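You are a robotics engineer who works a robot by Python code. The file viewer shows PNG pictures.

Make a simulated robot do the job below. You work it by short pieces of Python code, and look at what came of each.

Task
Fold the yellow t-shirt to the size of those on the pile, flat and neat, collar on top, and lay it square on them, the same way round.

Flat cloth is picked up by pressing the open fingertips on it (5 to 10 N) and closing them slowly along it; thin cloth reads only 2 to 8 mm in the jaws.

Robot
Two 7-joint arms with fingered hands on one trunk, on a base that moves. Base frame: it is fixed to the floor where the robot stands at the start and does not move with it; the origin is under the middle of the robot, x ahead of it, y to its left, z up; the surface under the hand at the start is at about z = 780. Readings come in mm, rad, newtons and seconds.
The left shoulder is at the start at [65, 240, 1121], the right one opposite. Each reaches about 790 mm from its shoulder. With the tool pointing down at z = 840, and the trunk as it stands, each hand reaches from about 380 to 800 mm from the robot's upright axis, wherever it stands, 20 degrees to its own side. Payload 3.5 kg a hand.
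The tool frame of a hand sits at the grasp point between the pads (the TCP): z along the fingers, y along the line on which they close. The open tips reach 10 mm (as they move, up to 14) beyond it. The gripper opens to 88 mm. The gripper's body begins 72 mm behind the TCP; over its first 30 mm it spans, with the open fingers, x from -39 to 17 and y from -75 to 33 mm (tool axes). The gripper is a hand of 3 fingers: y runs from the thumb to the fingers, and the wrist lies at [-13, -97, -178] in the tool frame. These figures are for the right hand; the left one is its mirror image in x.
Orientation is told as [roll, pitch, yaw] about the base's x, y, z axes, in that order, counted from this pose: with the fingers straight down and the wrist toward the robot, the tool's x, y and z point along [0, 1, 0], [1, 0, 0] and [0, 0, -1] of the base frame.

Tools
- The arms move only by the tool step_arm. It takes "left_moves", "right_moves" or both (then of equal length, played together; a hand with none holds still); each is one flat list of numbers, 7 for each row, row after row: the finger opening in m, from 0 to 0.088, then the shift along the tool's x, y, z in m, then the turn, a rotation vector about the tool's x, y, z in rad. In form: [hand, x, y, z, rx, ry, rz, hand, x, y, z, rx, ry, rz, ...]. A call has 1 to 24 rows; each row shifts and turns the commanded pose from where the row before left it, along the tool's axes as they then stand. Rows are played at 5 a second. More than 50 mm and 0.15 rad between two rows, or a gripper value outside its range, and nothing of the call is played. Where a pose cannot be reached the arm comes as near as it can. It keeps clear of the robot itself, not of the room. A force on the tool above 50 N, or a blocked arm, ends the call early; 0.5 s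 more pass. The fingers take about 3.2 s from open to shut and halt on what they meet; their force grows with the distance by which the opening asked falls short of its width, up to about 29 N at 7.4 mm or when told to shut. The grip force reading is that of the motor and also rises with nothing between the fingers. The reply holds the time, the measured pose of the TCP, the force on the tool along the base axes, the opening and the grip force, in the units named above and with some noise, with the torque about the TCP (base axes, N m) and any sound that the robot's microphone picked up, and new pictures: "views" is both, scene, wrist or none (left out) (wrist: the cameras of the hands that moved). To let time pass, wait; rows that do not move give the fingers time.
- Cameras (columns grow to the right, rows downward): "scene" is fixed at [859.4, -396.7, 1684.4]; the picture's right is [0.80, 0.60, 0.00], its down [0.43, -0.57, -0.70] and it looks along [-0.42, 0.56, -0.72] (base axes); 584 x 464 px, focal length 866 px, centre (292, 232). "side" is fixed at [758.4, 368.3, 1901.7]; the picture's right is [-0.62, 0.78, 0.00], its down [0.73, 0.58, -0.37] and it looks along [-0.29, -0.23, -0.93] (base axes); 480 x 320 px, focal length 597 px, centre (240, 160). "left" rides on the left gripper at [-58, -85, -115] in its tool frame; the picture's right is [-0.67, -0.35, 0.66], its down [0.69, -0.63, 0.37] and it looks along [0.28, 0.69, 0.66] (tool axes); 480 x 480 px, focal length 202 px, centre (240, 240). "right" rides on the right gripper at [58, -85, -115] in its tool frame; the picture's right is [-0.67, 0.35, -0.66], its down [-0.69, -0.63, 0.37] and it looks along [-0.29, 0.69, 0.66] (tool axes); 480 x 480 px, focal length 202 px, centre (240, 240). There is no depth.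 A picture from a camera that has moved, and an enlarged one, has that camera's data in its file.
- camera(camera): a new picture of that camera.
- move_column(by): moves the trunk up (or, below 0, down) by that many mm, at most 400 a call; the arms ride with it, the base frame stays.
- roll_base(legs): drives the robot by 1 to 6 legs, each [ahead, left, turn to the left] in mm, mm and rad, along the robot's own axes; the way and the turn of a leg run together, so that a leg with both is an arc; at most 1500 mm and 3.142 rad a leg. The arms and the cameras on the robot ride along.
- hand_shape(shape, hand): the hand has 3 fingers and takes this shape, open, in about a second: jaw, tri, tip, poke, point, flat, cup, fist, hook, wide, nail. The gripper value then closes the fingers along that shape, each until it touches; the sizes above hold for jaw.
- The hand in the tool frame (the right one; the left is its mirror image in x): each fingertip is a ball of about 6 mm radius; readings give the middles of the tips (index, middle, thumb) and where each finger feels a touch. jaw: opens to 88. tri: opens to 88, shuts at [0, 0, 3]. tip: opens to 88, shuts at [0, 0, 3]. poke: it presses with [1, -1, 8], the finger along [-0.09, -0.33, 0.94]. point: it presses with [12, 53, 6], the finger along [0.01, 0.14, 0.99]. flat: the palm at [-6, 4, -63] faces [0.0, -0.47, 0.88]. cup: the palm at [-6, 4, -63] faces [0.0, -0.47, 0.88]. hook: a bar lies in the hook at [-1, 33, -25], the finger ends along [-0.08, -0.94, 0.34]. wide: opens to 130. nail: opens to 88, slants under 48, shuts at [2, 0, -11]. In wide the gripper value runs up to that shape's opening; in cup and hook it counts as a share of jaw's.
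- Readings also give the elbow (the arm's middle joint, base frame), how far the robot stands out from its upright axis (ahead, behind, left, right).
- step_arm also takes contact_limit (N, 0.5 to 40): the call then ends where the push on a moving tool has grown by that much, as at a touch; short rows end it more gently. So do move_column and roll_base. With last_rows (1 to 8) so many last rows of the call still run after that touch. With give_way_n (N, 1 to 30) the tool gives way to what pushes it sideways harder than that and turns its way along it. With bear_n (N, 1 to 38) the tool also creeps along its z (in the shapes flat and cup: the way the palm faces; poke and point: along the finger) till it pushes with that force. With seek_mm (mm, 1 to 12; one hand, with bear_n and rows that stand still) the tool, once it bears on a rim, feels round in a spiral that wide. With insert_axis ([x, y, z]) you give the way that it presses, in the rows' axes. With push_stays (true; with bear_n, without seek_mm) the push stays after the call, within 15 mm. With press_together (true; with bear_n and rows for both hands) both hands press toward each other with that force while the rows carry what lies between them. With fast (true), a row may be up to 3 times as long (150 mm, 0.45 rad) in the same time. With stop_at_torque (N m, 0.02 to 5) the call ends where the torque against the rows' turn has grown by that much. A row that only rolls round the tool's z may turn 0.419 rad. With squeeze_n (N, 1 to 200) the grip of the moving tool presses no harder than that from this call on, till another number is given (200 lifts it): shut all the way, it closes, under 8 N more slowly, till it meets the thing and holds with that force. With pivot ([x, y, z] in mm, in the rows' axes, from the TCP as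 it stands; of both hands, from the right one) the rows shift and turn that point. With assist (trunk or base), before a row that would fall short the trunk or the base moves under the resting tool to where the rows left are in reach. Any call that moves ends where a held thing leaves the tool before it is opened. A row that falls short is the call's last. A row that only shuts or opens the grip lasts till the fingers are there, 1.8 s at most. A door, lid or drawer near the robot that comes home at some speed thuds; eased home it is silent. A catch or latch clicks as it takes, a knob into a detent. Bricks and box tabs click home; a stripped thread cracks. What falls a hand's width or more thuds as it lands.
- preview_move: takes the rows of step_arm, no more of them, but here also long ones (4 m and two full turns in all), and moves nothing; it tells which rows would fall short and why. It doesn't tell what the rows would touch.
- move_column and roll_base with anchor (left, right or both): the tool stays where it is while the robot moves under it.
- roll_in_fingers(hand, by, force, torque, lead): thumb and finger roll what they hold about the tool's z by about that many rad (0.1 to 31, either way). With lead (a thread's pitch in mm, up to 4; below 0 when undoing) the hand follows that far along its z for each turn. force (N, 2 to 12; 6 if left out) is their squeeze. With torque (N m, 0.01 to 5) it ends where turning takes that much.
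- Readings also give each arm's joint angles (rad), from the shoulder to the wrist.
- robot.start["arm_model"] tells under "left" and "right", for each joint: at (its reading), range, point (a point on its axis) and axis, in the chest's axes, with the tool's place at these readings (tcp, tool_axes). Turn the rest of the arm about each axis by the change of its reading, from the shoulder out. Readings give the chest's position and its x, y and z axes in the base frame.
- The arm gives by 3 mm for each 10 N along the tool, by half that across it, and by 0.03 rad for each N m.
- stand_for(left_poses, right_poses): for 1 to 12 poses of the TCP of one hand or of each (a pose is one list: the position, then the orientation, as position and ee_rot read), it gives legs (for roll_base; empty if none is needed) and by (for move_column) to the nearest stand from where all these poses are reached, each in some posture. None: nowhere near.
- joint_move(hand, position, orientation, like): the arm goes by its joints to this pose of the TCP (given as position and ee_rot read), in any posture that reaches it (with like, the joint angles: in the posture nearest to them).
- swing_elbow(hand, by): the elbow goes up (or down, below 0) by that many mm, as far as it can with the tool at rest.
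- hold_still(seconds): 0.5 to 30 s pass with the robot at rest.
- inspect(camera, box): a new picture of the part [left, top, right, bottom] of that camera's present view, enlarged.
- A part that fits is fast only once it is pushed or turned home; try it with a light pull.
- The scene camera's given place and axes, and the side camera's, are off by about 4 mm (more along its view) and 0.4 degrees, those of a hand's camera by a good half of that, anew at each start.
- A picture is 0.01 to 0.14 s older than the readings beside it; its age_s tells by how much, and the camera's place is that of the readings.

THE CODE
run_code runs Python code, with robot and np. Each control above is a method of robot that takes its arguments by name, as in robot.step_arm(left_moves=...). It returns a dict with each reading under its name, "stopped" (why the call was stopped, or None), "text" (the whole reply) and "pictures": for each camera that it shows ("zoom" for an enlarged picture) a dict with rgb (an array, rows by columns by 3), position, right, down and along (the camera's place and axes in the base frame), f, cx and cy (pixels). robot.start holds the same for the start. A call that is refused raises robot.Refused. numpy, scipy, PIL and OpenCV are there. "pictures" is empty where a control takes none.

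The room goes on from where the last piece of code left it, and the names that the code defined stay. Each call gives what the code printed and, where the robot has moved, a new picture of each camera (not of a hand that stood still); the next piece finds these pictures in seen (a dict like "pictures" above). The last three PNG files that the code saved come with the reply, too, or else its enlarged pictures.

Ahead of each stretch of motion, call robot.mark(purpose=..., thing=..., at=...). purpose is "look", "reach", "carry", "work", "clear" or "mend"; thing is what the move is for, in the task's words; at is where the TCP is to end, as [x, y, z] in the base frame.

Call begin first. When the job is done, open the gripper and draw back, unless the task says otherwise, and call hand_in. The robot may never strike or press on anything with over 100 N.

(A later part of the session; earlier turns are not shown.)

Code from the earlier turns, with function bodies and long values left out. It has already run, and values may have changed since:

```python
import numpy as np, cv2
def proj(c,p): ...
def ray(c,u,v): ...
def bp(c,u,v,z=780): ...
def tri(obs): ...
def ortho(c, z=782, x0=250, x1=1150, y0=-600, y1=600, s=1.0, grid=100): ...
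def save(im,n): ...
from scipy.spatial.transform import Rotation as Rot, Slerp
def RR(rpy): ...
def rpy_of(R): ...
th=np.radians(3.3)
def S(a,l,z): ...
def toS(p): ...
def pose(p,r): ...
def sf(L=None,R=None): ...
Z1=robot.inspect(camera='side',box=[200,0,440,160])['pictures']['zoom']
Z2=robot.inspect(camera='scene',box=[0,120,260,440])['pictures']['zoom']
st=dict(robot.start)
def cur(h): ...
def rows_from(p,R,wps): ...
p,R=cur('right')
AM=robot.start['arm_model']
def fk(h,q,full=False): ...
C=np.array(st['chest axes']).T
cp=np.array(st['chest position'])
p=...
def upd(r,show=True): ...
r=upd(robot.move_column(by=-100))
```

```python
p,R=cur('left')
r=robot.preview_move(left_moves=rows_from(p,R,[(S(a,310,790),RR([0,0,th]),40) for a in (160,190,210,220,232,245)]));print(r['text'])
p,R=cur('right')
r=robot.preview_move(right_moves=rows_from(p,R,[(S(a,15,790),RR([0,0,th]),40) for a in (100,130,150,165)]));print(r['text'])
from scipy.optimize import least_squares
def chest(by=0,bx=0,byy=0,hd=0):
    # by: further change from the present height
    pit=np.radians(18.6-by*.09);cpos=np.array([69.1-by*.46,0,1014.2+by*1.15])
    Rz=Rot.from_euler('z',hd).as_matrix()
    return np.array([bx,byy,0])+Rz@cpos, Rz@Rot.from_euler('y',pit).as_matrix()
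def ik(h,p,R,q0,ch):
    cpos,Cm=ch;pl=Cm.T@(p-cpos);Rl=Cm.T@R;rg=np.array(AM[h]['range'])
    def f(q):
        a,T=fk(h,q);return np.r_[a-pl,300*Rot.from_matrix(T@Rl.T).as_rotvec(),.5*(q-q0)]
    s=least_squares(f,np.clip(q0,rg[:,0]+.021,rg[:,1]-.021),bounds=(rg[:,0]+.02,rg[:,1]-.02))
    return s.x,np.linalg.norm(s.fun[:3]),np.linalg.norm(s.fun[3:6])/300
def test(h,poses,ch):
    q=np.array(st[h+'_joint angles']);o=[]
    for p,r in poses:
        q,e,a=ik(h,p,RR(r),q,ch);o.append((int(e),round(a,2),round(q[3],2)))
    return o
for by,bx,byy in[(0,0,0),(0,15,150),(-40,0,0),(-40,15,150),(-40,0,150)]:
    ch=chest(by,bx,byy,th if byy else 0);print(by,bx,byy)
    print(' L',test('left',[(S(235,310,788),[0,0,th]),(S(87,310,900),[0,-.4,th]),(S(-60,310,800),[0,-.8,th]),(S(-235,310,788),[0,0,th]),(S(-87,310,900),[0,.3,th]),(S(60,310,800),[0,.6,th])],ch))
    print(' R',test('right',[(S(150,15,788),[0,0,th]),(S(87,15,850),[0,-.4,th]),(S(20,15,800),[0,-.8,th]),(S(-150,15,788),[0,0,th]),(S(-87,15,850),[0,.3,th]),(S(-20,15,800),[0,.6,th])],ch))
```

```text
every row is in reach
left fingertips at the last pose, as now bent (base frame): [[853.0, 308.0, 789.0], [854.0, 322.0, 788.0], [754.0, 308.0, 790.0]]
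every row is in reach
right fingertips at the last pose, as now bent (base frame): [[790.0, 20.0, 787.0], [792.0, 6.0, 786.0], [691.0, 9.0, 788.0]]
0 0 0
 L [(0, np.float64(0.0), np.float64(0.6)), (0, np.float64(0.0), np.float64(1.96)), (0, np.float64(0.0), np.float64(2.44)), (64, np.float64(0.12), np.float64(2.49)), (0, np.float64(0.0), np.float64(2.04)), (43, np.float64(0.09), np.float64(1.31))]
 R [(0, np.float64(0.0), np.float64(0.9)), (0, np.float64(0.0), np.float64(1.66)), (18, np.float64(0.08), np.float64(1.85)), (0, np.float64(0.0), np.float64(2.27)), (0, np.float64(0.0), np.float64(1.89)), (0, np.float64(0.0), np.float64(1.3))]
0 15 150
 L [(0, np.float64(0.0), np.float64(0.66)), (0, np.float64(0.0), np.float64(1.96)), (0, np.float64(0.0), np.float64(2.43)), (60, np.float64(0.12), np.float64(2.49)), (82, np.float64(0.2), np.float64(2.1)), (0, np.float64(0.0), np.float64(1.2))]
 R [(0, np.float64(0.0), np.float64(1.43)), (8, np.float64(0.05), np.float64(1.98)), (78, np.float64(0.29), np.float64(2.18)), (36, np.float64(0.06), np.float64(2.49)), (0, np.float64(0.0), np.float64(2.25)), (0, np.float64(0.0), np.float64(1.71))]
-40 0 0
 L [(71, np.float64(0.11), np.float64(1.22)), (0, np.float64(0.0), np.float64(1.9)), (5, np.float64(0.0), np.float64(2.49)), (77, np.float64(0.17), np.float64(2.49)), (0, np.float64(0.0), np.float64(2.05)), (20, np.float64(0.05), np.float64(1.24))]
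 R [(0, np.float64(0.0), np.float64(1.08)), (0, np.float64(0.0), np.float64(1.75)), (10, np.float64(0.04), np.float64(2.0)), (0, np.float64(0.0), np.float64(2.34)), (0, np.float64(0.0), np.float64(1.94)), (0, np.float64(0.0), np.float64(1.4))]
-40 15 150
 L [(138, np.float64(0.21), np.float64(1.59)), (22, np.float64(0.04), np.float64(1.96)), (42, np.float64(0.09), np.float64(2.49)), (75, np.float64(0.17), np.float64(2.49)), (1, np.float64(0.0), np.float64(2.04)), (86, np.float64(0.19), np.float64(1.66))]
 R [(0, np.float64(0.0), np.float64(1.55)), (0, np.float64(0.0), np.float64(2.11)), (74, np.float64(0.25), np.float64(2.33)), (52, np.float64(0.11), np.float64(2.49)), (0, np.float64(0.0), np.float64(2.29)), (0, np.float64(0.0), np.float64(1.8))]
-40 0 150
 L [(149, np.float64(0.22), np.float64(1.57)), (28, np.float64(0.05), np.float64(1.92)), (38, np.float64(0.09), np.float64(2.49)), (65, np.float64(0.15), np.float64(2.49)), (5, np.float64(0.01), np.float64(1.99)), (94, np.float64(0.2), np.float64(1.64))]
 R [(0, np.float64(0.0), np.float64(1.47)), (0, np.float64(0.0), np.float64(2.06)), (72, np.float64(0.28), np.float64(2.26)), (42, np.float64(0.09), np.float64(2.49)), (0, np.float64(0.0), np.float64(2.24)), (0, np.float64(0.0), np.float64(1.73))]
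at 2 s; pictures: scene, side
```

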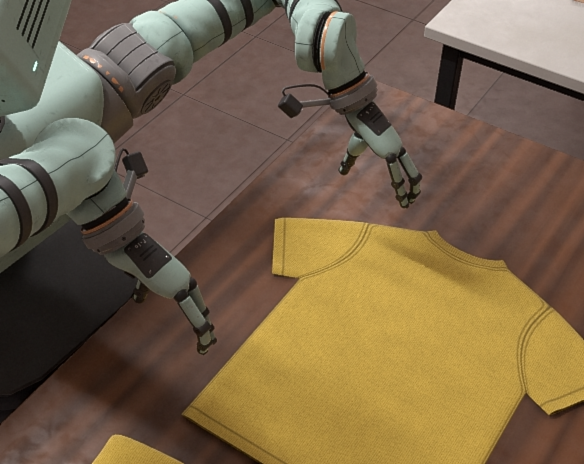

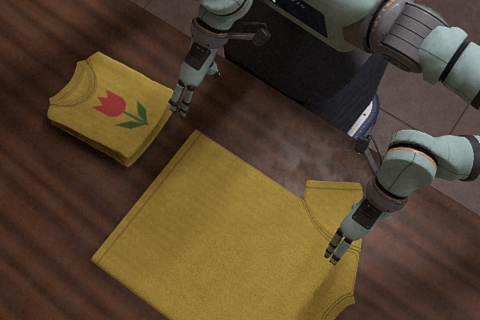

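```python
def ease(t): return t*t*(3-2*t)
def line(h,p1,R1,g1,n,start=None,lift=0,e=True):
    p0,R0_,g0=start if start is not None else (*cur(h),st[h+'_finger_gap'])
    rv=Rot.from_matrix(R0_.T@R1).as_rotvec();o=[]
    for i in range(1,n+1):
        t=i/n;s=(.5*t+.5*ease(t)) if e else t
        o.append((p0+(np.asarray(p1)-p0)*s+[0,0,lift*np.sin(np.pi*s)],R0_@Rot.from_rotvec(rv*s).as_matrix(),float(np.clip(g0+(g1-g0)*t,0,88))))
    return o
def mk(L=None,R=None):
    k={}
    if L is not None:k['left_moves']=rows_from(*cur('left'),L)
    if R is not None:k['right_moves']=rows_from(*cur('right'),R)
    return k
def pv(L=None,R=None):
    r=robot.preview_move(**mk(L,R));print(r['text']);return r
def go(L=None,R=None,**kw): return upd(robot.step_arm(**mk(L,R),**kw))
def cam(c): return robot.camera(camera=c)['pictures'][c]
def zoom(c,box): return robot.inspect(camera=c,box=box)['pictures']['zoom']
Rd=RR([0,0,th])
L=line('left',S(232,332,835),Rd,34,12,lift=15);R=line('right',S(142,17,835),Rd,34,12,lift=10)
r=pv(L,R)
if 'fall short' not in r['text']:
    robot.mark(purpose='reach',thing='yellow t-shirt (far sleeve tip and far hem corner)',at=list(S(232,332,835)))
    go(L,R)
    cl,cr=cam('left'),cam('right')
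    save(np.hstack([ortho(cl,z=784,x0=690,x1=870,y0=230,y1=430,s=3,grid=20),ortho(cr,z=784,x0=620,x1=800,y0=-80,y1=120,s=3,grid=20)]),'a.png')
```

```text
left hand would fall short: row 9, 10, 11, 12 (row 9: joint 1, 2 at its end (1 is at the shoulder); short by 25.0 mm and 0.0 rad; another posture of the arm reaches the last pose; with assist the robot looks for a place from which the rows are in reach)
left fingertips at the last pose, as now bent (base frame): [[839.0, 330.0, 834.0], [839.0, 344.0, 833.0], [740.0, 329.0, 835.0]]
right fingertips at the last pose, as now bent (base frame): [[767.0, 21.0, 832.0], [769.0, 7.0, 831.0], [668.0, 10.0, 833.0]]
at 2 s; pictures: scene, side
```

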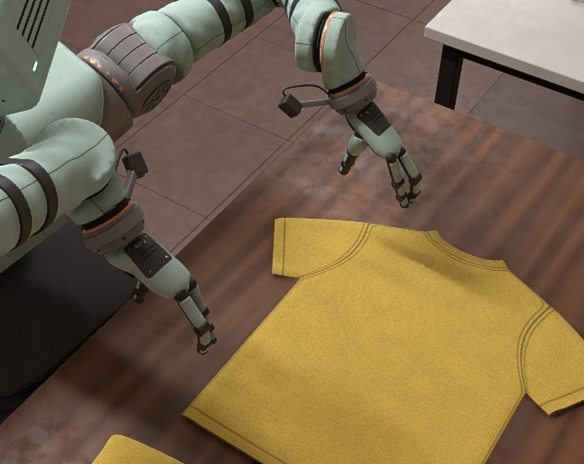

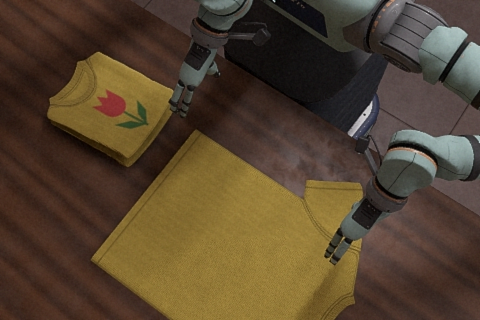

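```python
def pvs(L=None,R=None):
    r=robot.preview_move(**mk(L,R));t=[x for x in r['text'].split('\n') if 'fingertips' not in x];print(' | '.join(t));return 'fall short' not in r['text']
def bez(h,c1,p1,R1,g1,n,start=None):
    p0,R0_,g0=start if start is not None else (*cur(h),st[h+'_finger_gap'])
    rv=Rot.from_matrix(R0_.T@R1).as_rotvec();o=[]
    for i in range(1,n+1):
        t=i/n;s=.5*t+.5*ease(t)
        o.append(((1-s)**2*p0+2*s*(1-s)*np.asarray(c1)+s*s*np.asarray(p1),R0_@Rot.from_rotvec(rv*s).as_matrix(),float(np.clip(g0+(g1-g0)*t,0,88))))
    return o
for c in ([600,343,860],[520,345,840],[480,345,835],[560,280,850],[560,400,850]):
    print(c);pvs(bez('left',c,S(232,332,832),Rd,34,13))
print(r.keys())
```

```text
[600, 343, 860]
left hand would fall short: row 10, 11, 12, 13 (row 10: joint 1, 2 at its end (1 is at the shoulder); short by 32.0 mm and 0.0 rad; another posture of the arm reaches the last pose; with assist the robot looks for a place from which the rows are in reach)
[520, 345, 840]
left hand would fall short: row 10, 11, 12, 13 (row 10: joint 1, 2 at its end (1 is at the shoulder); short by 10.0 mm and 0.0 rad; another posture of the arm reaches the last pose; with assist the robot looks for a place from which the rows are in reach)
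[480, 345, 835]
left hand would fall short: row 11, 12, 13 (row 11: joint 1, 2 at its end (1 is at the shoulder); short by 39.0 mm and 0.0 rad; another posture of the arm reaches the last pose; with assist the robot looks for a place from which the rows are in reach)
[560, 280, 850]
left hand would fall short: row 10, 11, 12, 13 (row 10: joint 1, 2 at its end (1 is at the shoulder); short by 28.0 mm and 0.0 rad; another posture of the arm reaches the last pose; with assist the robot looks for a place from which the rows are in reach)
[560, 400, 850]
left hand would fall short: row 10, 11, 12, 13 (row 10: joint 1, 2 at its end (1 is at the shoulder); short by 17.0 mm and 0.0 rad; another posture of the arm reaches the last pose; with assist the robot looks for a place from which the rows are in reach)
dict_keys(['stopped', 'text', 'left hand would fall short', 'left fingertips at the last pose, as now bent (base frame)', 'right fingertips at the last pose, as now bent (base frame)', 'pictures'])
at 2 s; pictures: scene, side
```

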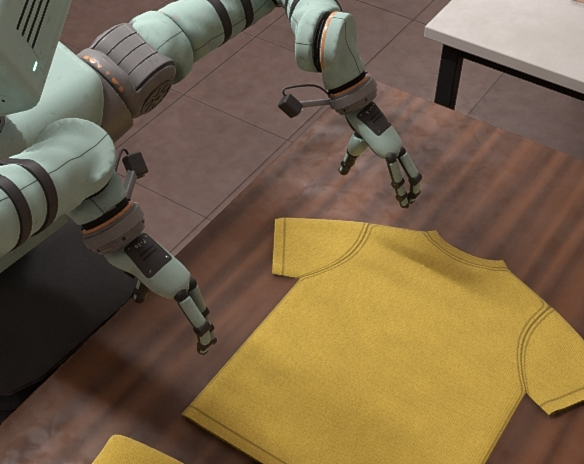

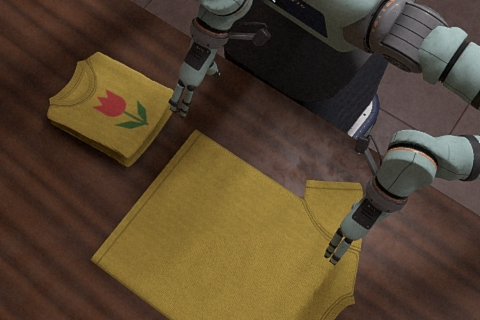

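```python
def chnow(): return np.array(st['chest position'],float),np.array(st['chest axes']).T
def fkb(h,q,ch=None):
    cpos,Cm=ch or chnow();p,T,pts,ax=fk(h,q,True);return cpos+Cm@p,Cm@T,cpos+pts@Cm.T
q0=np.array(st['left_joint angles'])
for seed in ([1.3,.6,-1,1,1.8,-1.3,1.3],[1.7,.6,-1.3,1,2.4,-1.8,1.8],[1.3,.5,-.6,1,1.5,-1,1.0],[1.6,.5,-1.5,1,2.0,-1.6,1.5]):
    q,e,a=ik('left',S(232,332,850),Rd,np.array(seed),chnow())
    print(np.round(q,2),round(e,1),'elbow',np.round(fkb('left',q)[2][3]))
    print([tuple(int(x) for x in fkb('left',q0+(q-q0)*t)[0]) for t in np.linspace(0,1,7)])
```

```text
[ 1.66  0.86 -0.99  0.66  1.57 -1.21  0.57] 0.0 elbow [ 407.  354. 1008.]
[(433, 351, 902), (498, 395, 893), (561, 416, 861), (625, 406, 822), (686, 374, 796), (741, 344, 799), (790, 333, 850)]
[ 1.76  0.89 -1.32  0.66  1.79 -1.09  0.56] 0.0 elbow [ 407.  355. 1029.]
[(433, 351, 902), (493, 382, 879), (555, 387, 838), (616, 366, 796), (674, 336, 769), (732, 320, 779), (790, 333, 850)]
[ 1.59  0.8  -0.7   0.66  1.37 -1.31  0.56] 0.0 elbow [409. 347. 991.]
[(433, 351, 902), (501, 407, 905), (565, 442, 881), (630, 441, 845), (693, 410, 817), (747, 366, 814), (790, 333, 850)]
[ 1.76  0.89 -1.32  0.66  1.78 -1.09  0.56] 0.0 elbow [ 407.  355. 1028.]
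[(433, 351, 902), (493, 382, 880), (555, 388, 839), (616, 367, 796), (675, 337, 770), (732, 321, 779), (790, 333, 850)]
at 2 s; pictures: none, as the robot has not moved
```

```python
robot.mark(purpose='reach',thing='yellow t-shirt (far sleeve tip and far hem corner)',at=list(S(232,332,835)))
r=upd(robot.swing_elbow(hand='left',by=-45));print(r['left_joint angles'])
L=line('left',S(232,332,835),Rd,34,12,lift=5);R=line('right',S(142,17,835),Rd,34,12,lift=10)
if pvs(L,R):
    go(L,R);print(st['left_joint angles'],st['right_joint angles'],st['chest position'],st['left_fingertips'])
    cl,cr=cam('left'),cam('right')
    save(np.hstack([ortho(cl,z=784,x0=690,x1=870,y0=230,y1=430,s=3,grid=20),ortho(cr,z=784,x0=620,x1=800,y0=-80,y1=120,s=3,grid=20)]),'a.png')
```

```text
stopped None t 2.7
left [436.2, 352.4, 898.1] [-0.004, 0.007, 0.002] F [0.7, 0.1, 1.9] gap 87.7 grip 0.1 elbow [133.0, 541.0, 981.0]
right [404.8, -5.1, 946.2] [0.0, 0.0, -0.002] F [0.4, 1.3, 0.2] gap 87.7 grip 0.1 elbow [360.0, -287.0, 1215.0]
[0.094, 1.468, 0.595, 2.374, 1.84, -1.735, 1.307]
every row is in reach
stopped None t 6.3
left [789.7, 332.5, 837.8] [0.004, -0.007, 0.058] F [-0.4, 1.8, 2.8] gap 33.0 grip 0.0 elbow [403.0, 353.0, 970.0]
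right [718.9, 13.1, 836.7] [-0.005, 0.002, 0.059] F [-0.8, -0.1, -1.8] gap 34.7 grip 0.0 elbow [428.0, -216.0, 1068.0]
[1.511, 0.782, -0.543, 0.756, 1.248, -1.367, 0.595] [2.044, 0.478, -1.665, 1.037, -2.136, 1.175, -2.361] [71.1, 1.0, 1014.1] [[-5.7, 22.9, 3.2], [8.8, 22.9, 2.9], [-0.5, -22.8, 2.7]]
at 6 s; pictures: scene, right, left, side, a.png
```

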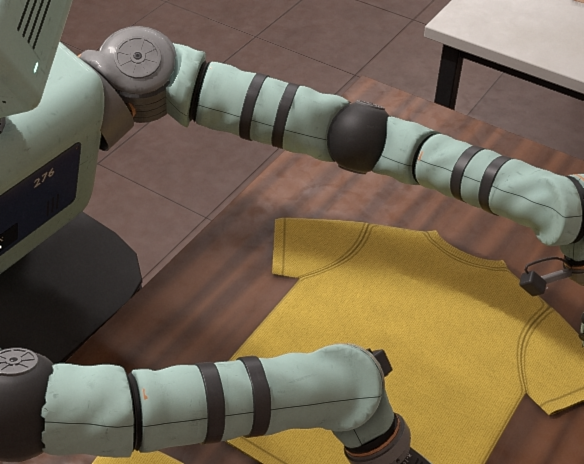

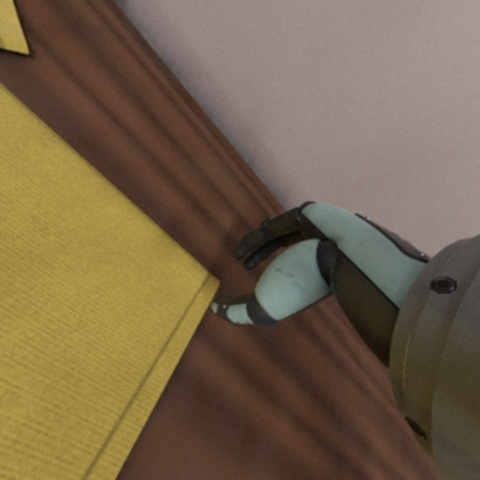

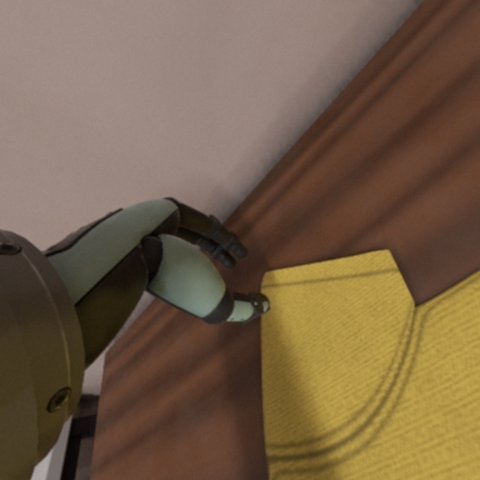

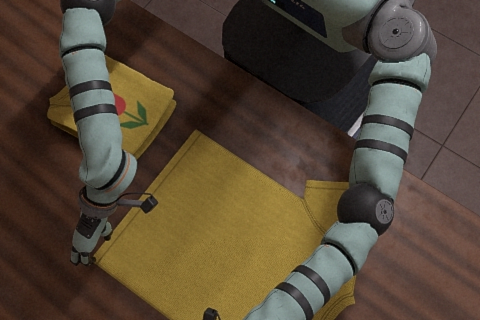

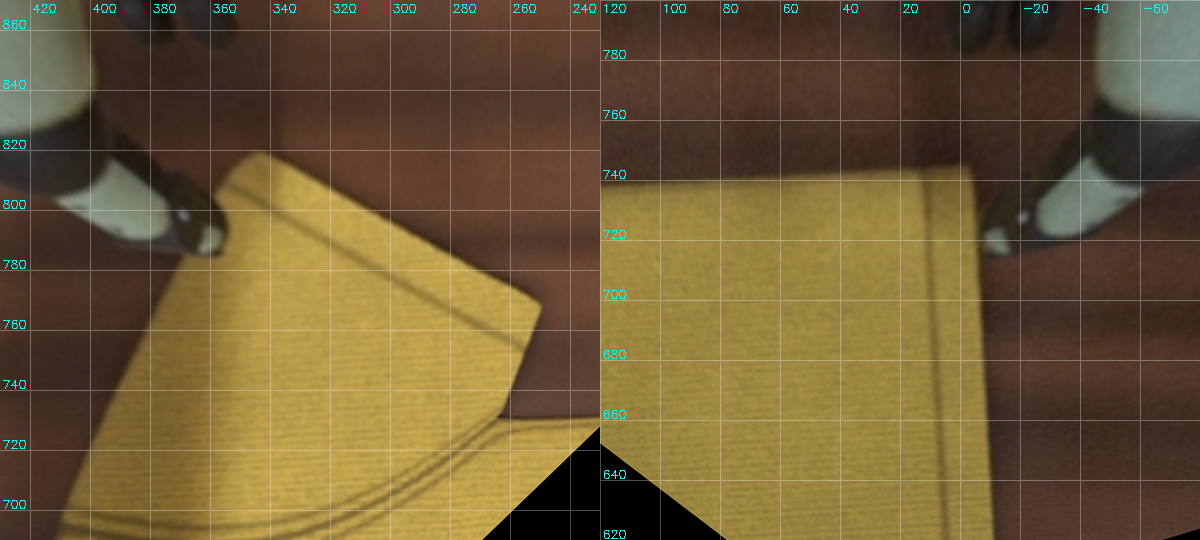

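```python
def still(g0,g1,n): return [x for i in range(1,n+1) for x in [(g0+(g1-g0)*i/n)/1000.,0,0,0,0,0,0]]
robot.mark(purpose='reach',thing='yellow t-shirt (far sleeve tip and far hem corner)',at=[788,337,790])
go(line('left',[788,337,798],Rd,34,4),line('right',[716,13,798],Rd,34,4))
r=upd(robot.step_arm(left_moves=still(34,34,5),right_moves=still(34,34,5),bear_n=7));print(r['text'])
```

```text
stopped None t 7.6
left [788.2, 336.7, 797.3] [-0.002, 0.004, 0.058] F [0.2, 1.1, 3.4] gap 32.6 grip 0.1 elbow [400.0, 352.0, 953.0]
right [716.0, 14.0, 797.1] [0.0, -0.004, 0.059] F [-0.5, 0.2, -1.6] gap 34.7 grip 0.0 elbow [430.0, -216.0, 1047.0]
stopped None t 8.9
left [787.7, 337.0, 792.8] [-0.002, 0.004, 0.058] F [-0.6, 0.8, 1.2] gap 32.6 grip 0.1 elbow [400.0, 350.0, 951.0]
right [715.9, 13.8, 790.0] [0.0, -0.002, 0.061] F [0.3, 0.0, 8.5] gap 35.0 grip 0.0 elbow [430.0, -214.0, 1042.0]
clock: 8.9
left_position: [787.7, 337.0, 792.8]
left_ee_rot: [-0.002, 0.004, 0.058]
left_contact_force: [-0.6, 0.8, 1.2]
left_mean force: [-0.22, 0.68, 2.31]
left_moment: [-0.11, -0.36, -0.07]
left_finger_gap: 32.6
left_grip_force: 0.1
left_shape: jaw
left_fingertips: [[-5.7, 22.9, 3.2], [9.5, 22.0, 3.0], [-0.5, -22.8, 2.7]]
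left_joint angles: [1.456, 0.752, -0.545, 0.707, 1.216, -1.264, 0.538]
left_elbow: [400.0, 350.0, 951.0]
right_position: [715.9, 13.8, 790.0]
right_ee_rot: [0.0, -0.002, 0.061]
right_contact_force: [0.3, 0.0, 8.5]
right_mean force: [0.08, 0.25, 3.74]
right_moment: [0.02, 0.14, -0.16]
right_finger_gap: 35.0
right_grip_force: 0.0
right_shape: jaw
right_fingertips: [[5.5, 23.0, 3.0], [-9.2, 22.9, 3.2], [-0.1, -23.5, 2.2]]
right_joint angles: [1.969, 0.45, -1.688, 1.037, -2.194, 1.103, -2.272]
right_elbow: [430.0, -214.0, 1042.0]
left joints allow a turn about the tool's z of: [0.349, -0.698]
right joints allow a turn about the tool's z of: [0.698, -0.524]
trunk travel left (down, up): [-105.0, 350.0]
robot x, y, heading: [-0.9, 1.9, 0.002]
stands out: [840.0, 240.0, 420.0, 300.0]
chest position: [70.0, 1.1, 1014.3]
chest axes: [[0.9474, -0.0003, -0.3199], [0.0, 1.0, -0.0011], [0.3199, 0.001, 0.9474]]
at 9 s; pictures: scene, right, left, side
```

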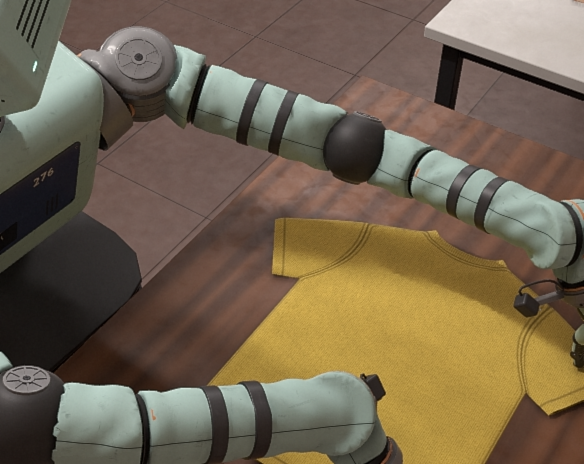

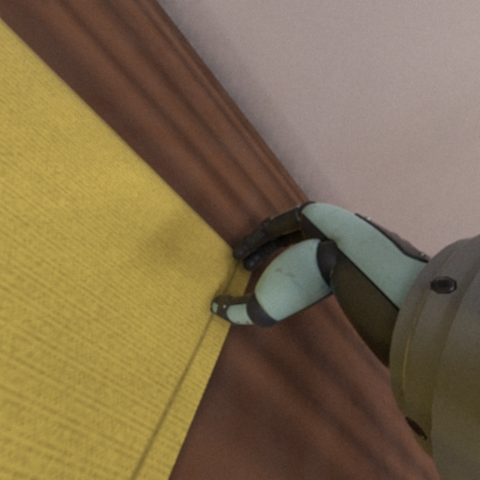

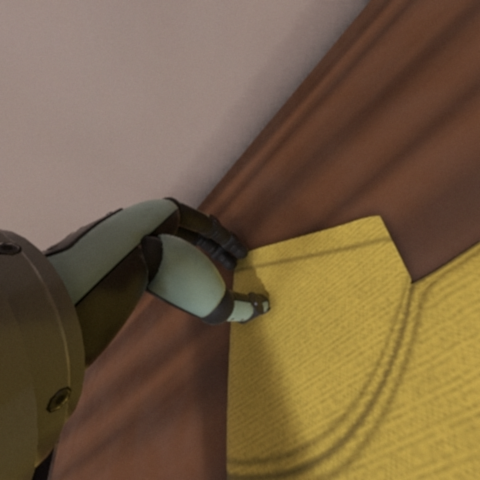

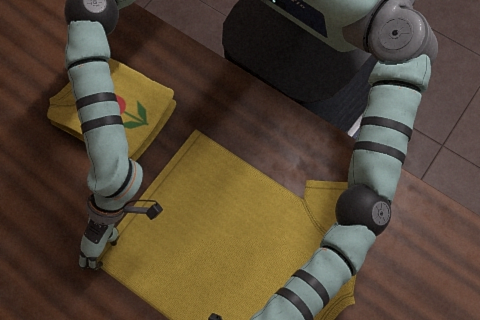

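```python
robot.mark(purpose='work',thing='yellow t-shirt (pinch far sleeve tip and hem corner)',at=[788,337,790])
r=upd(robot.step_arm(left_moves=still(34,34,6)+still(34,0,12)+still(0,0,3),right_moves=still(34,34,6)+still(34,0,12)+still(0,0,3),bear_n=7))
print(r['left_fingertips'],r['right_fingertips'],[ (k,v) for k,v in r.items() if 'touch' in k])
zl=zoom('left',[170,200,330,360]);zr=zoom('right',[150,200,310,360]);save(np.hstack([zl['rgb'],zr['rgb']]),'a.png')
```

```text
stopped stopped in row 21 (left hand): the held thing left the tool; the commanded pose is now the measured one t 16.4
left [787.9, 335.9, 790.3] [-0.004, 0.0, 0.056] F [-0.4, 1.3, 6.8] gap 0.0 grip 13.6 elbow [400.0, 350.0, 950.0]
right [715.9, 14.0, 789.3] [0.0, -0.009, 0.061] F [0.4, 0.7, 1.2] gap 5.1 grip 29.0 elbow [430.0, -214.0, 1041.0]
[[-4.9, 2.6, 4.6], [10.5, 1.7, 4.1], [1.6, -1.2, 2.1]] [[4.4, 6.7, 2.5], [-9.1, 7.0, 2.0], [0.0, -4.0, 0.3]] []
at 17 s; pictures: scene, right, left, side, a.png
```

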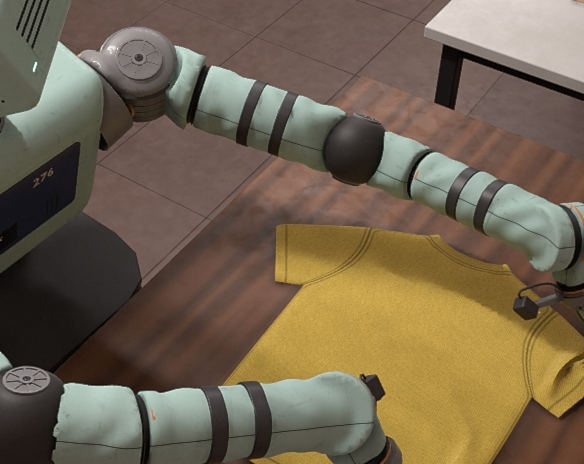

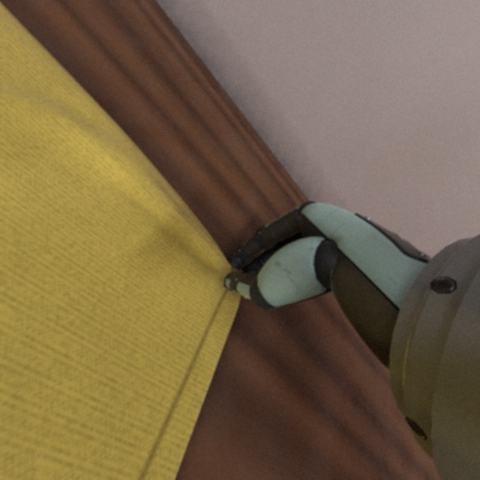

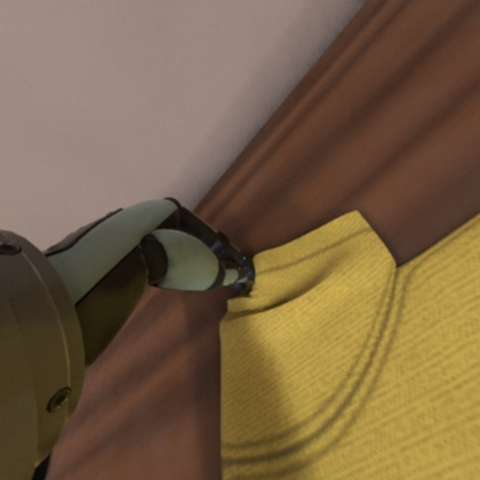

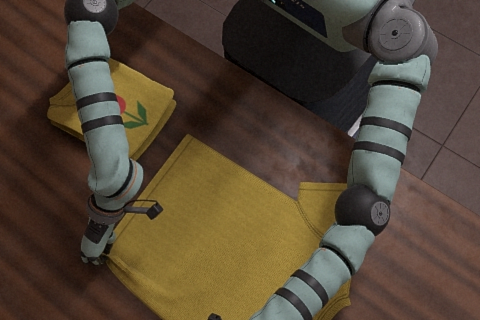

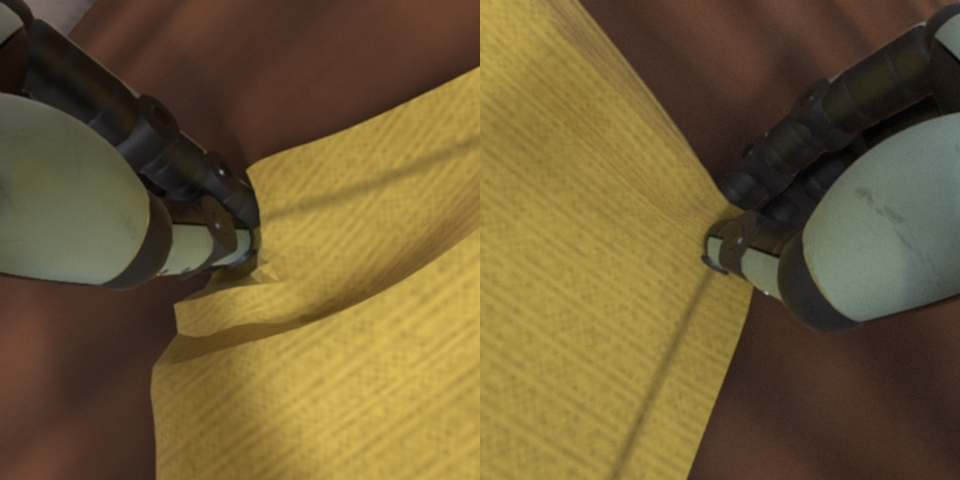

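```python
print(r['text'])
zl=zoom('left',[200,235,290,325]);zs=zoom('scene',[484,290,584,430]);zr=zoom('right',[190,235,280,325])
save(cv2.resize(np.hstack([zl['rgb'],zr['rgb']]),None,fx=1.4,fy=1.4),'a.png');save(cv2.resize(zs['rgb'],None,fx=1.5,fy=1.5),'b.png')
save(np.hstack([ortho(cam('left'),z=784,x0=690,x1=870,y0=230,y1=430,s=3,grid=20),ortho(cam('right'),z=784,x0=620,x1=800,y0=-80,y1=120,s=3,grid=20)]),'c.png')
```

```text
clock: 16.4
left_position: [787.9, 335.9, 790.3]
left_ee_rot: [-0.004, 0.0, 0.056]
left_contact_force: [-0.4, 1.3, 6.8]
left_mean force: [-0.34, 0.72, 6.18]
left_moment: [-0.04, -0.09, -0.29]
left_finger_gap: 0.0
left_grip_force: 13.6
left_shape: jaw
left_fingertips: [[-4.9, 2.6, 4.6], [10.5, 1.7, 4.1], [1.6, -1.2, 2.1]]
left_joint angles: [1.45, 0.749, -0.545, 0.707, 1.21, -1.255, 0.534]
left_elbow: [400.0, 350.0, 950.0]
right_position: [715.9, 14.0, 789.3]
right_ee_rot: [0.0, -0.009, 0.061]
right_contact_force: [0.4, 0.7, 1.2]
right_mean force: [0.21, 0.51, 6.69]
right_moment: [0.01, -0.08, -0.11]
right_finger_gap: 5.1
right_grip_force: 29.0
right_shape: jaw
right_fingertips: [[4.4, 6.7, 2.5], [-9.1, 7.0, 2.0], [0.0, -4.0, 0.3]]
right_joint angles: [1.969, 0.449, -1.691, 1.04, -2.201, 1.098, -2.26]
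right_elbow: [430.0, -214.0, 1041.0]
left joints allow a turn about the tool's z of: [0.349, -0.698]
right joints allow a turn about the tool's z of: [0.698, -0.524]
trunk travel left (down, up): [-105.0, 350.0]
robot x, y, heading: [-0.9, 1.9, 0.002]
stands out: [820.0, 240.0, 420.0, 300.0]
chest position: [69.7, 0.7, 1014.2]
chest axes: [[0.9475, -0.0001, -0.3198], [-0.0001, 1.0, -0.0006], [0.3198, 0.0006, 0.9475]]
stopped in row 21 (left hand): the held thing left the tool; the commanded pose is now the measured one
at 17 s; pictures: a.png, b.png, c.png
```

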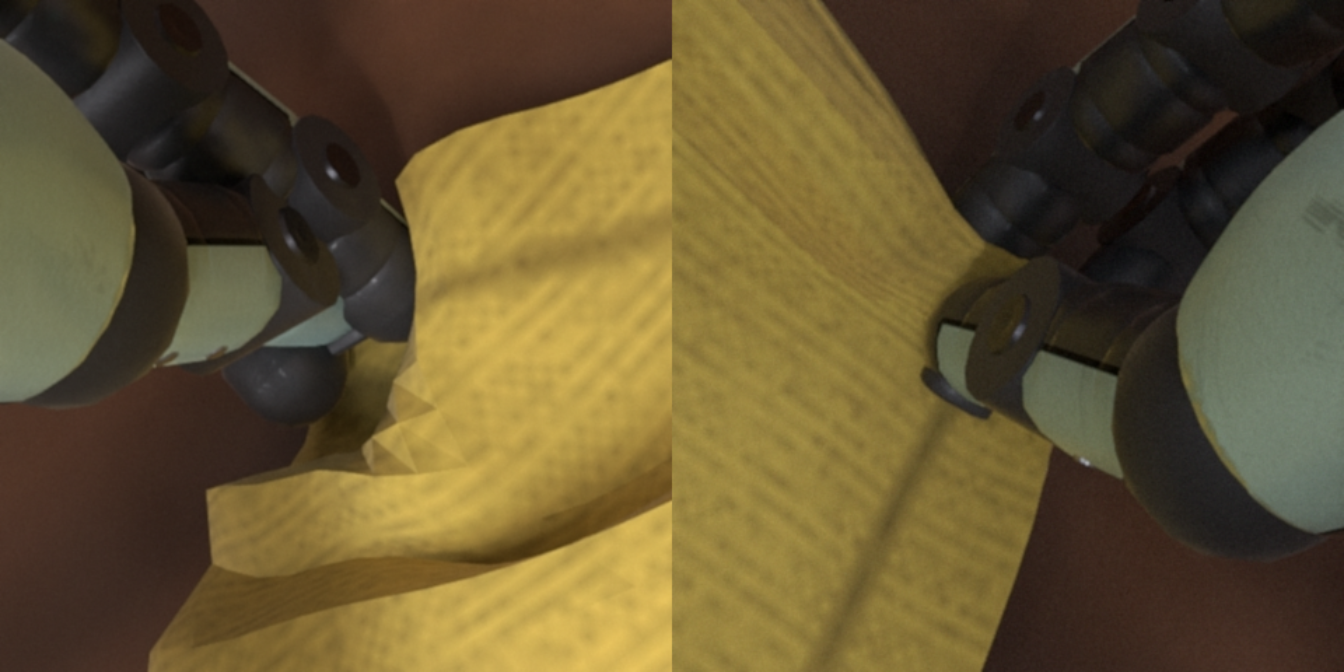

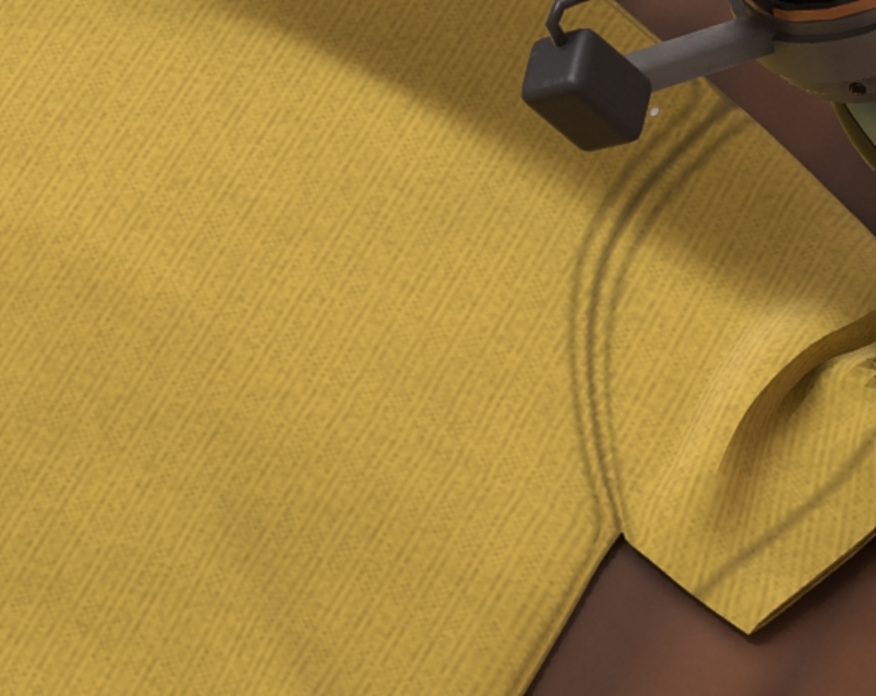

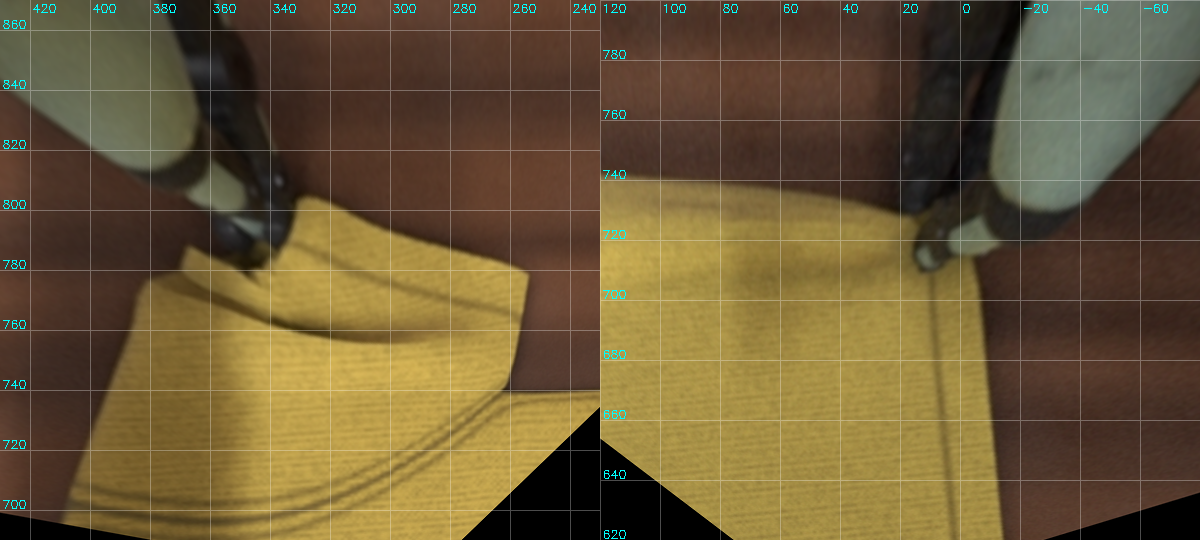

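```python
robot.mark(purpose='mend',thing='yellow t-shirt (far sleeve slipped from the pinch)',at=[786,330,820])
p,_=cur('left')
go([(p+[0,0,6],Rd,8),(p+[0,-1,14],Rd,18),(p+[-1,-3,22],Rd,28),(p+[-2,-5,28],Rd,36),(p+[-2,-6,30],Rd,40),(p+[-2,-6,30],Rd,40)])
print(st['left_fingertips'])
save(np.hstack([ortho(cam('left'),z=784,x0=690,x1=870,y0=230,y1=430,s=3,grid=20),cv2.resize(zoom('left',[200,200,400,400])['rgb'],(540,540))]),'c.png')
```

```text
stopped None t 18.7
left [785.9, 330.2, 817.7] [-0.002, 0.004, 0.058] F [1.3, 1.5, 1.9] gap 37.4 grip 0.0 elbow [400.0, 354.0, 958.0]
right [716.4, 14.3, 789.7] [0.0, -0.009, 0.061] F [-0.1, 0.1, 2.4] gap 2.7 grip 28.4 elbow [430.0, -215.0, 1042.0]
[[-6.2, 25.9, 3.7], [9.6, 26.0, 4.3], [0.4, -27.3, 1.6]]
at 19 s; pictures: scene, left, side, c.png
```

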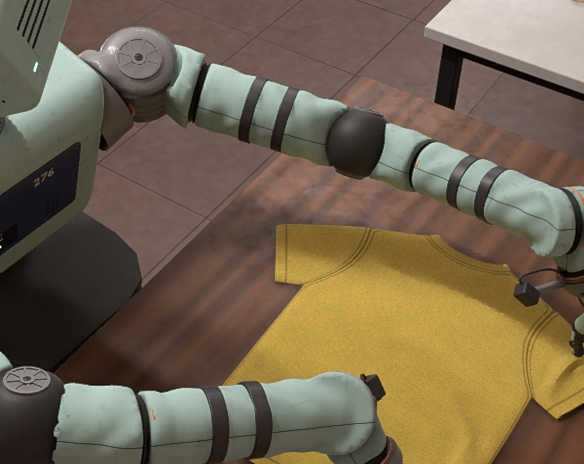

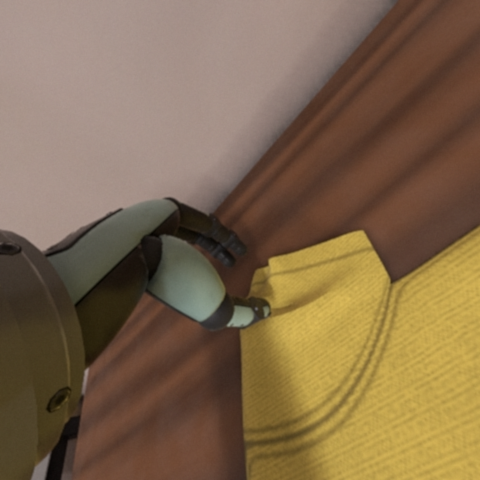

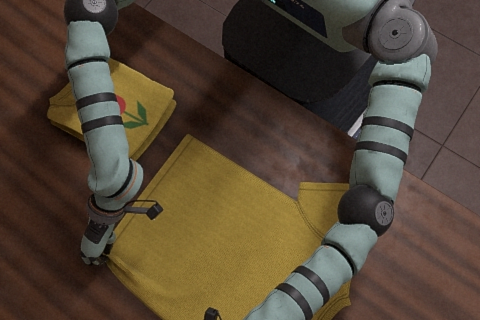

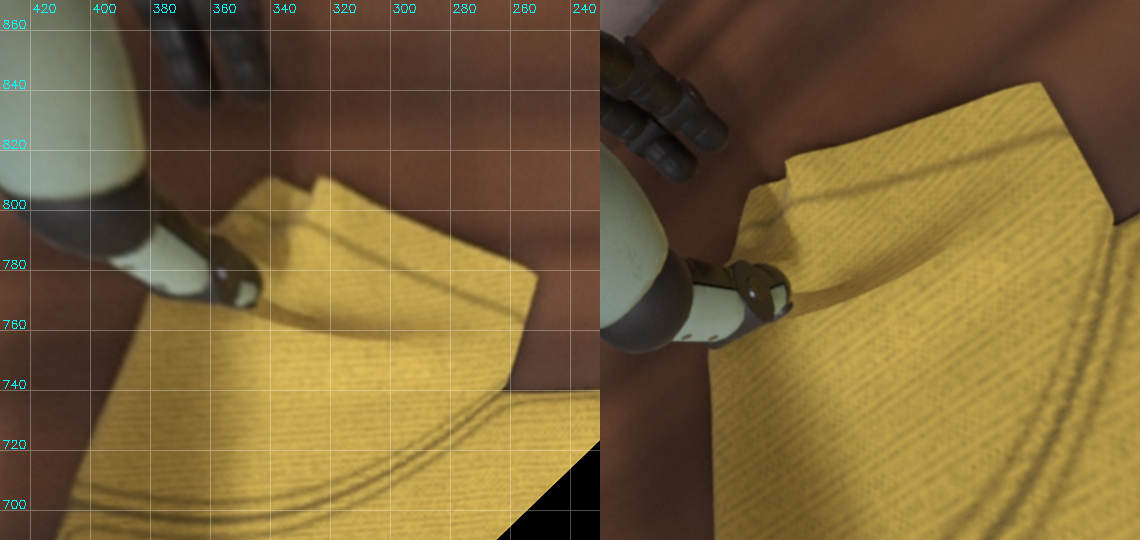

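```python
robot.mark(purpose='mend',thing='yellow t-shirt (pinch far sleeve again)',at=[775,321,790])
upd(robot.step_arm(right_moves=still(0,0,1),left_moves=rows_from(*cur('left'),[(np.array([779,325,809.]),Rd,40)]),squeeze_n=12),False)
go(line('left',[775,321,794],Rd,40,3))
r=upd(robot.step_arm(left_moves=still(40,40,6)+still(40,0,12)+still(0,0,2),bear_n=7,squeeze_n=12))
print(r['left_fingertips'],r['right_fingertips'])
zl=zoom('left',[190,225,310,345]);zr=zoom('right',[170,225,290,345]);save(np.hstack([zl['rgb'],zr['rgb']]),'a.png')
```

```text
stopped None t 21.1
left [775.6, 321.2, 794.6] [0.002, -0.003, 0.058] F [-0.3, 0.2, 1.4] gap 39.4 grip 0.1 elbow [390.0, 364.0, 938.0]
right [716.4, 14.5, 790.2] [0.0, -0.009, 0.061] F [-0.4, 1.0, 3.9] gap 0.3 grip 12.2 elbow [430.0, -214.0, 1042.0]
stopped None t 27.1
left [775.5, 320.6, 788.6] [0.002, -0.003, 0.056] F [0.6, -1.4, 6.5] gap 8.8 grip 12.5 elbow [390.0, 363.0, 935.0]
right [716.2, 14.3, 790.2] [0.0, -0.009, 0.061] F [0.1, 1.2, 3.7] gap 0.3 grip 12.1 elbow [430.0, -214.0, 1042.0]
[[-4.4, 8.0, 3.1], [9.4, 7.9, 2.0], [-0.1, -5.0, 0.7]] [[6.6, 6.3, 3.2], [-10.2, 6.2, 2.2], [-0.8, -2.9, 0.3]]
at 27 s; pictures: scene, left, side, a.png
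```

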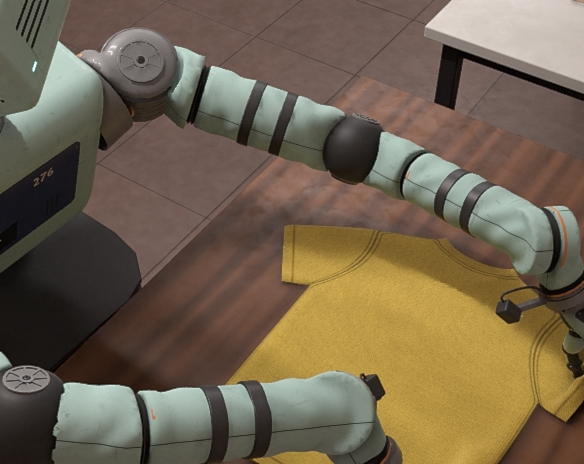

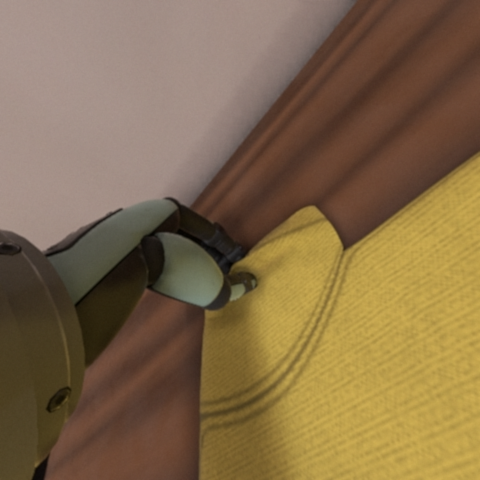

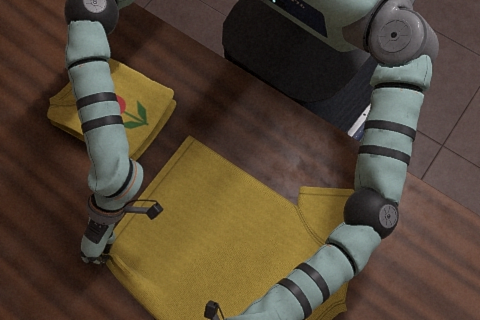

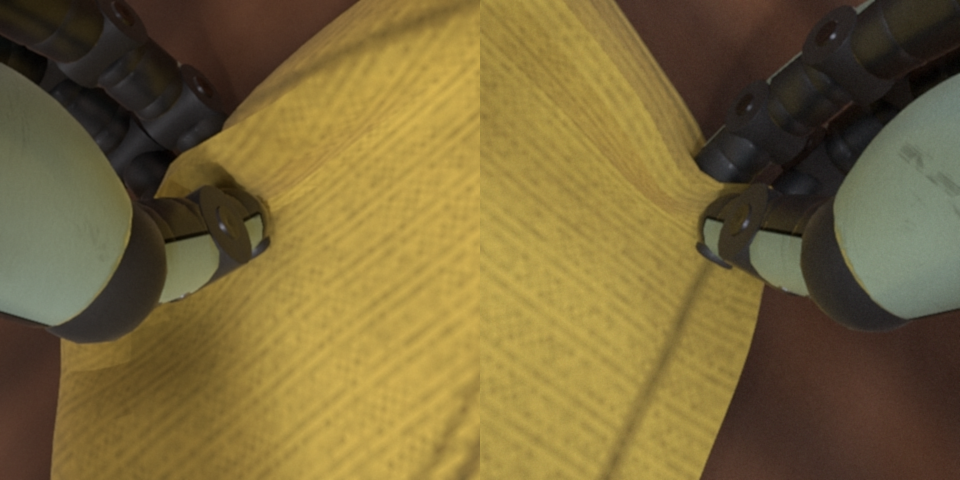

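```python
def tops(z=784,x0=260,x1=860,y0=-80,y1=480,s=1.5,names=('side','scene'),grid=50):
    return np.hstack([ortho(cam(n),z=z,x0=x0,x1=x1,y0=y0,y1=y1,s=s,grid=grid) for n in names])
save(tops(),'a.png');save(tops(names=('left','right')),'b.png')
```

```text
at 27 s; pictures: a.png, b.png
```

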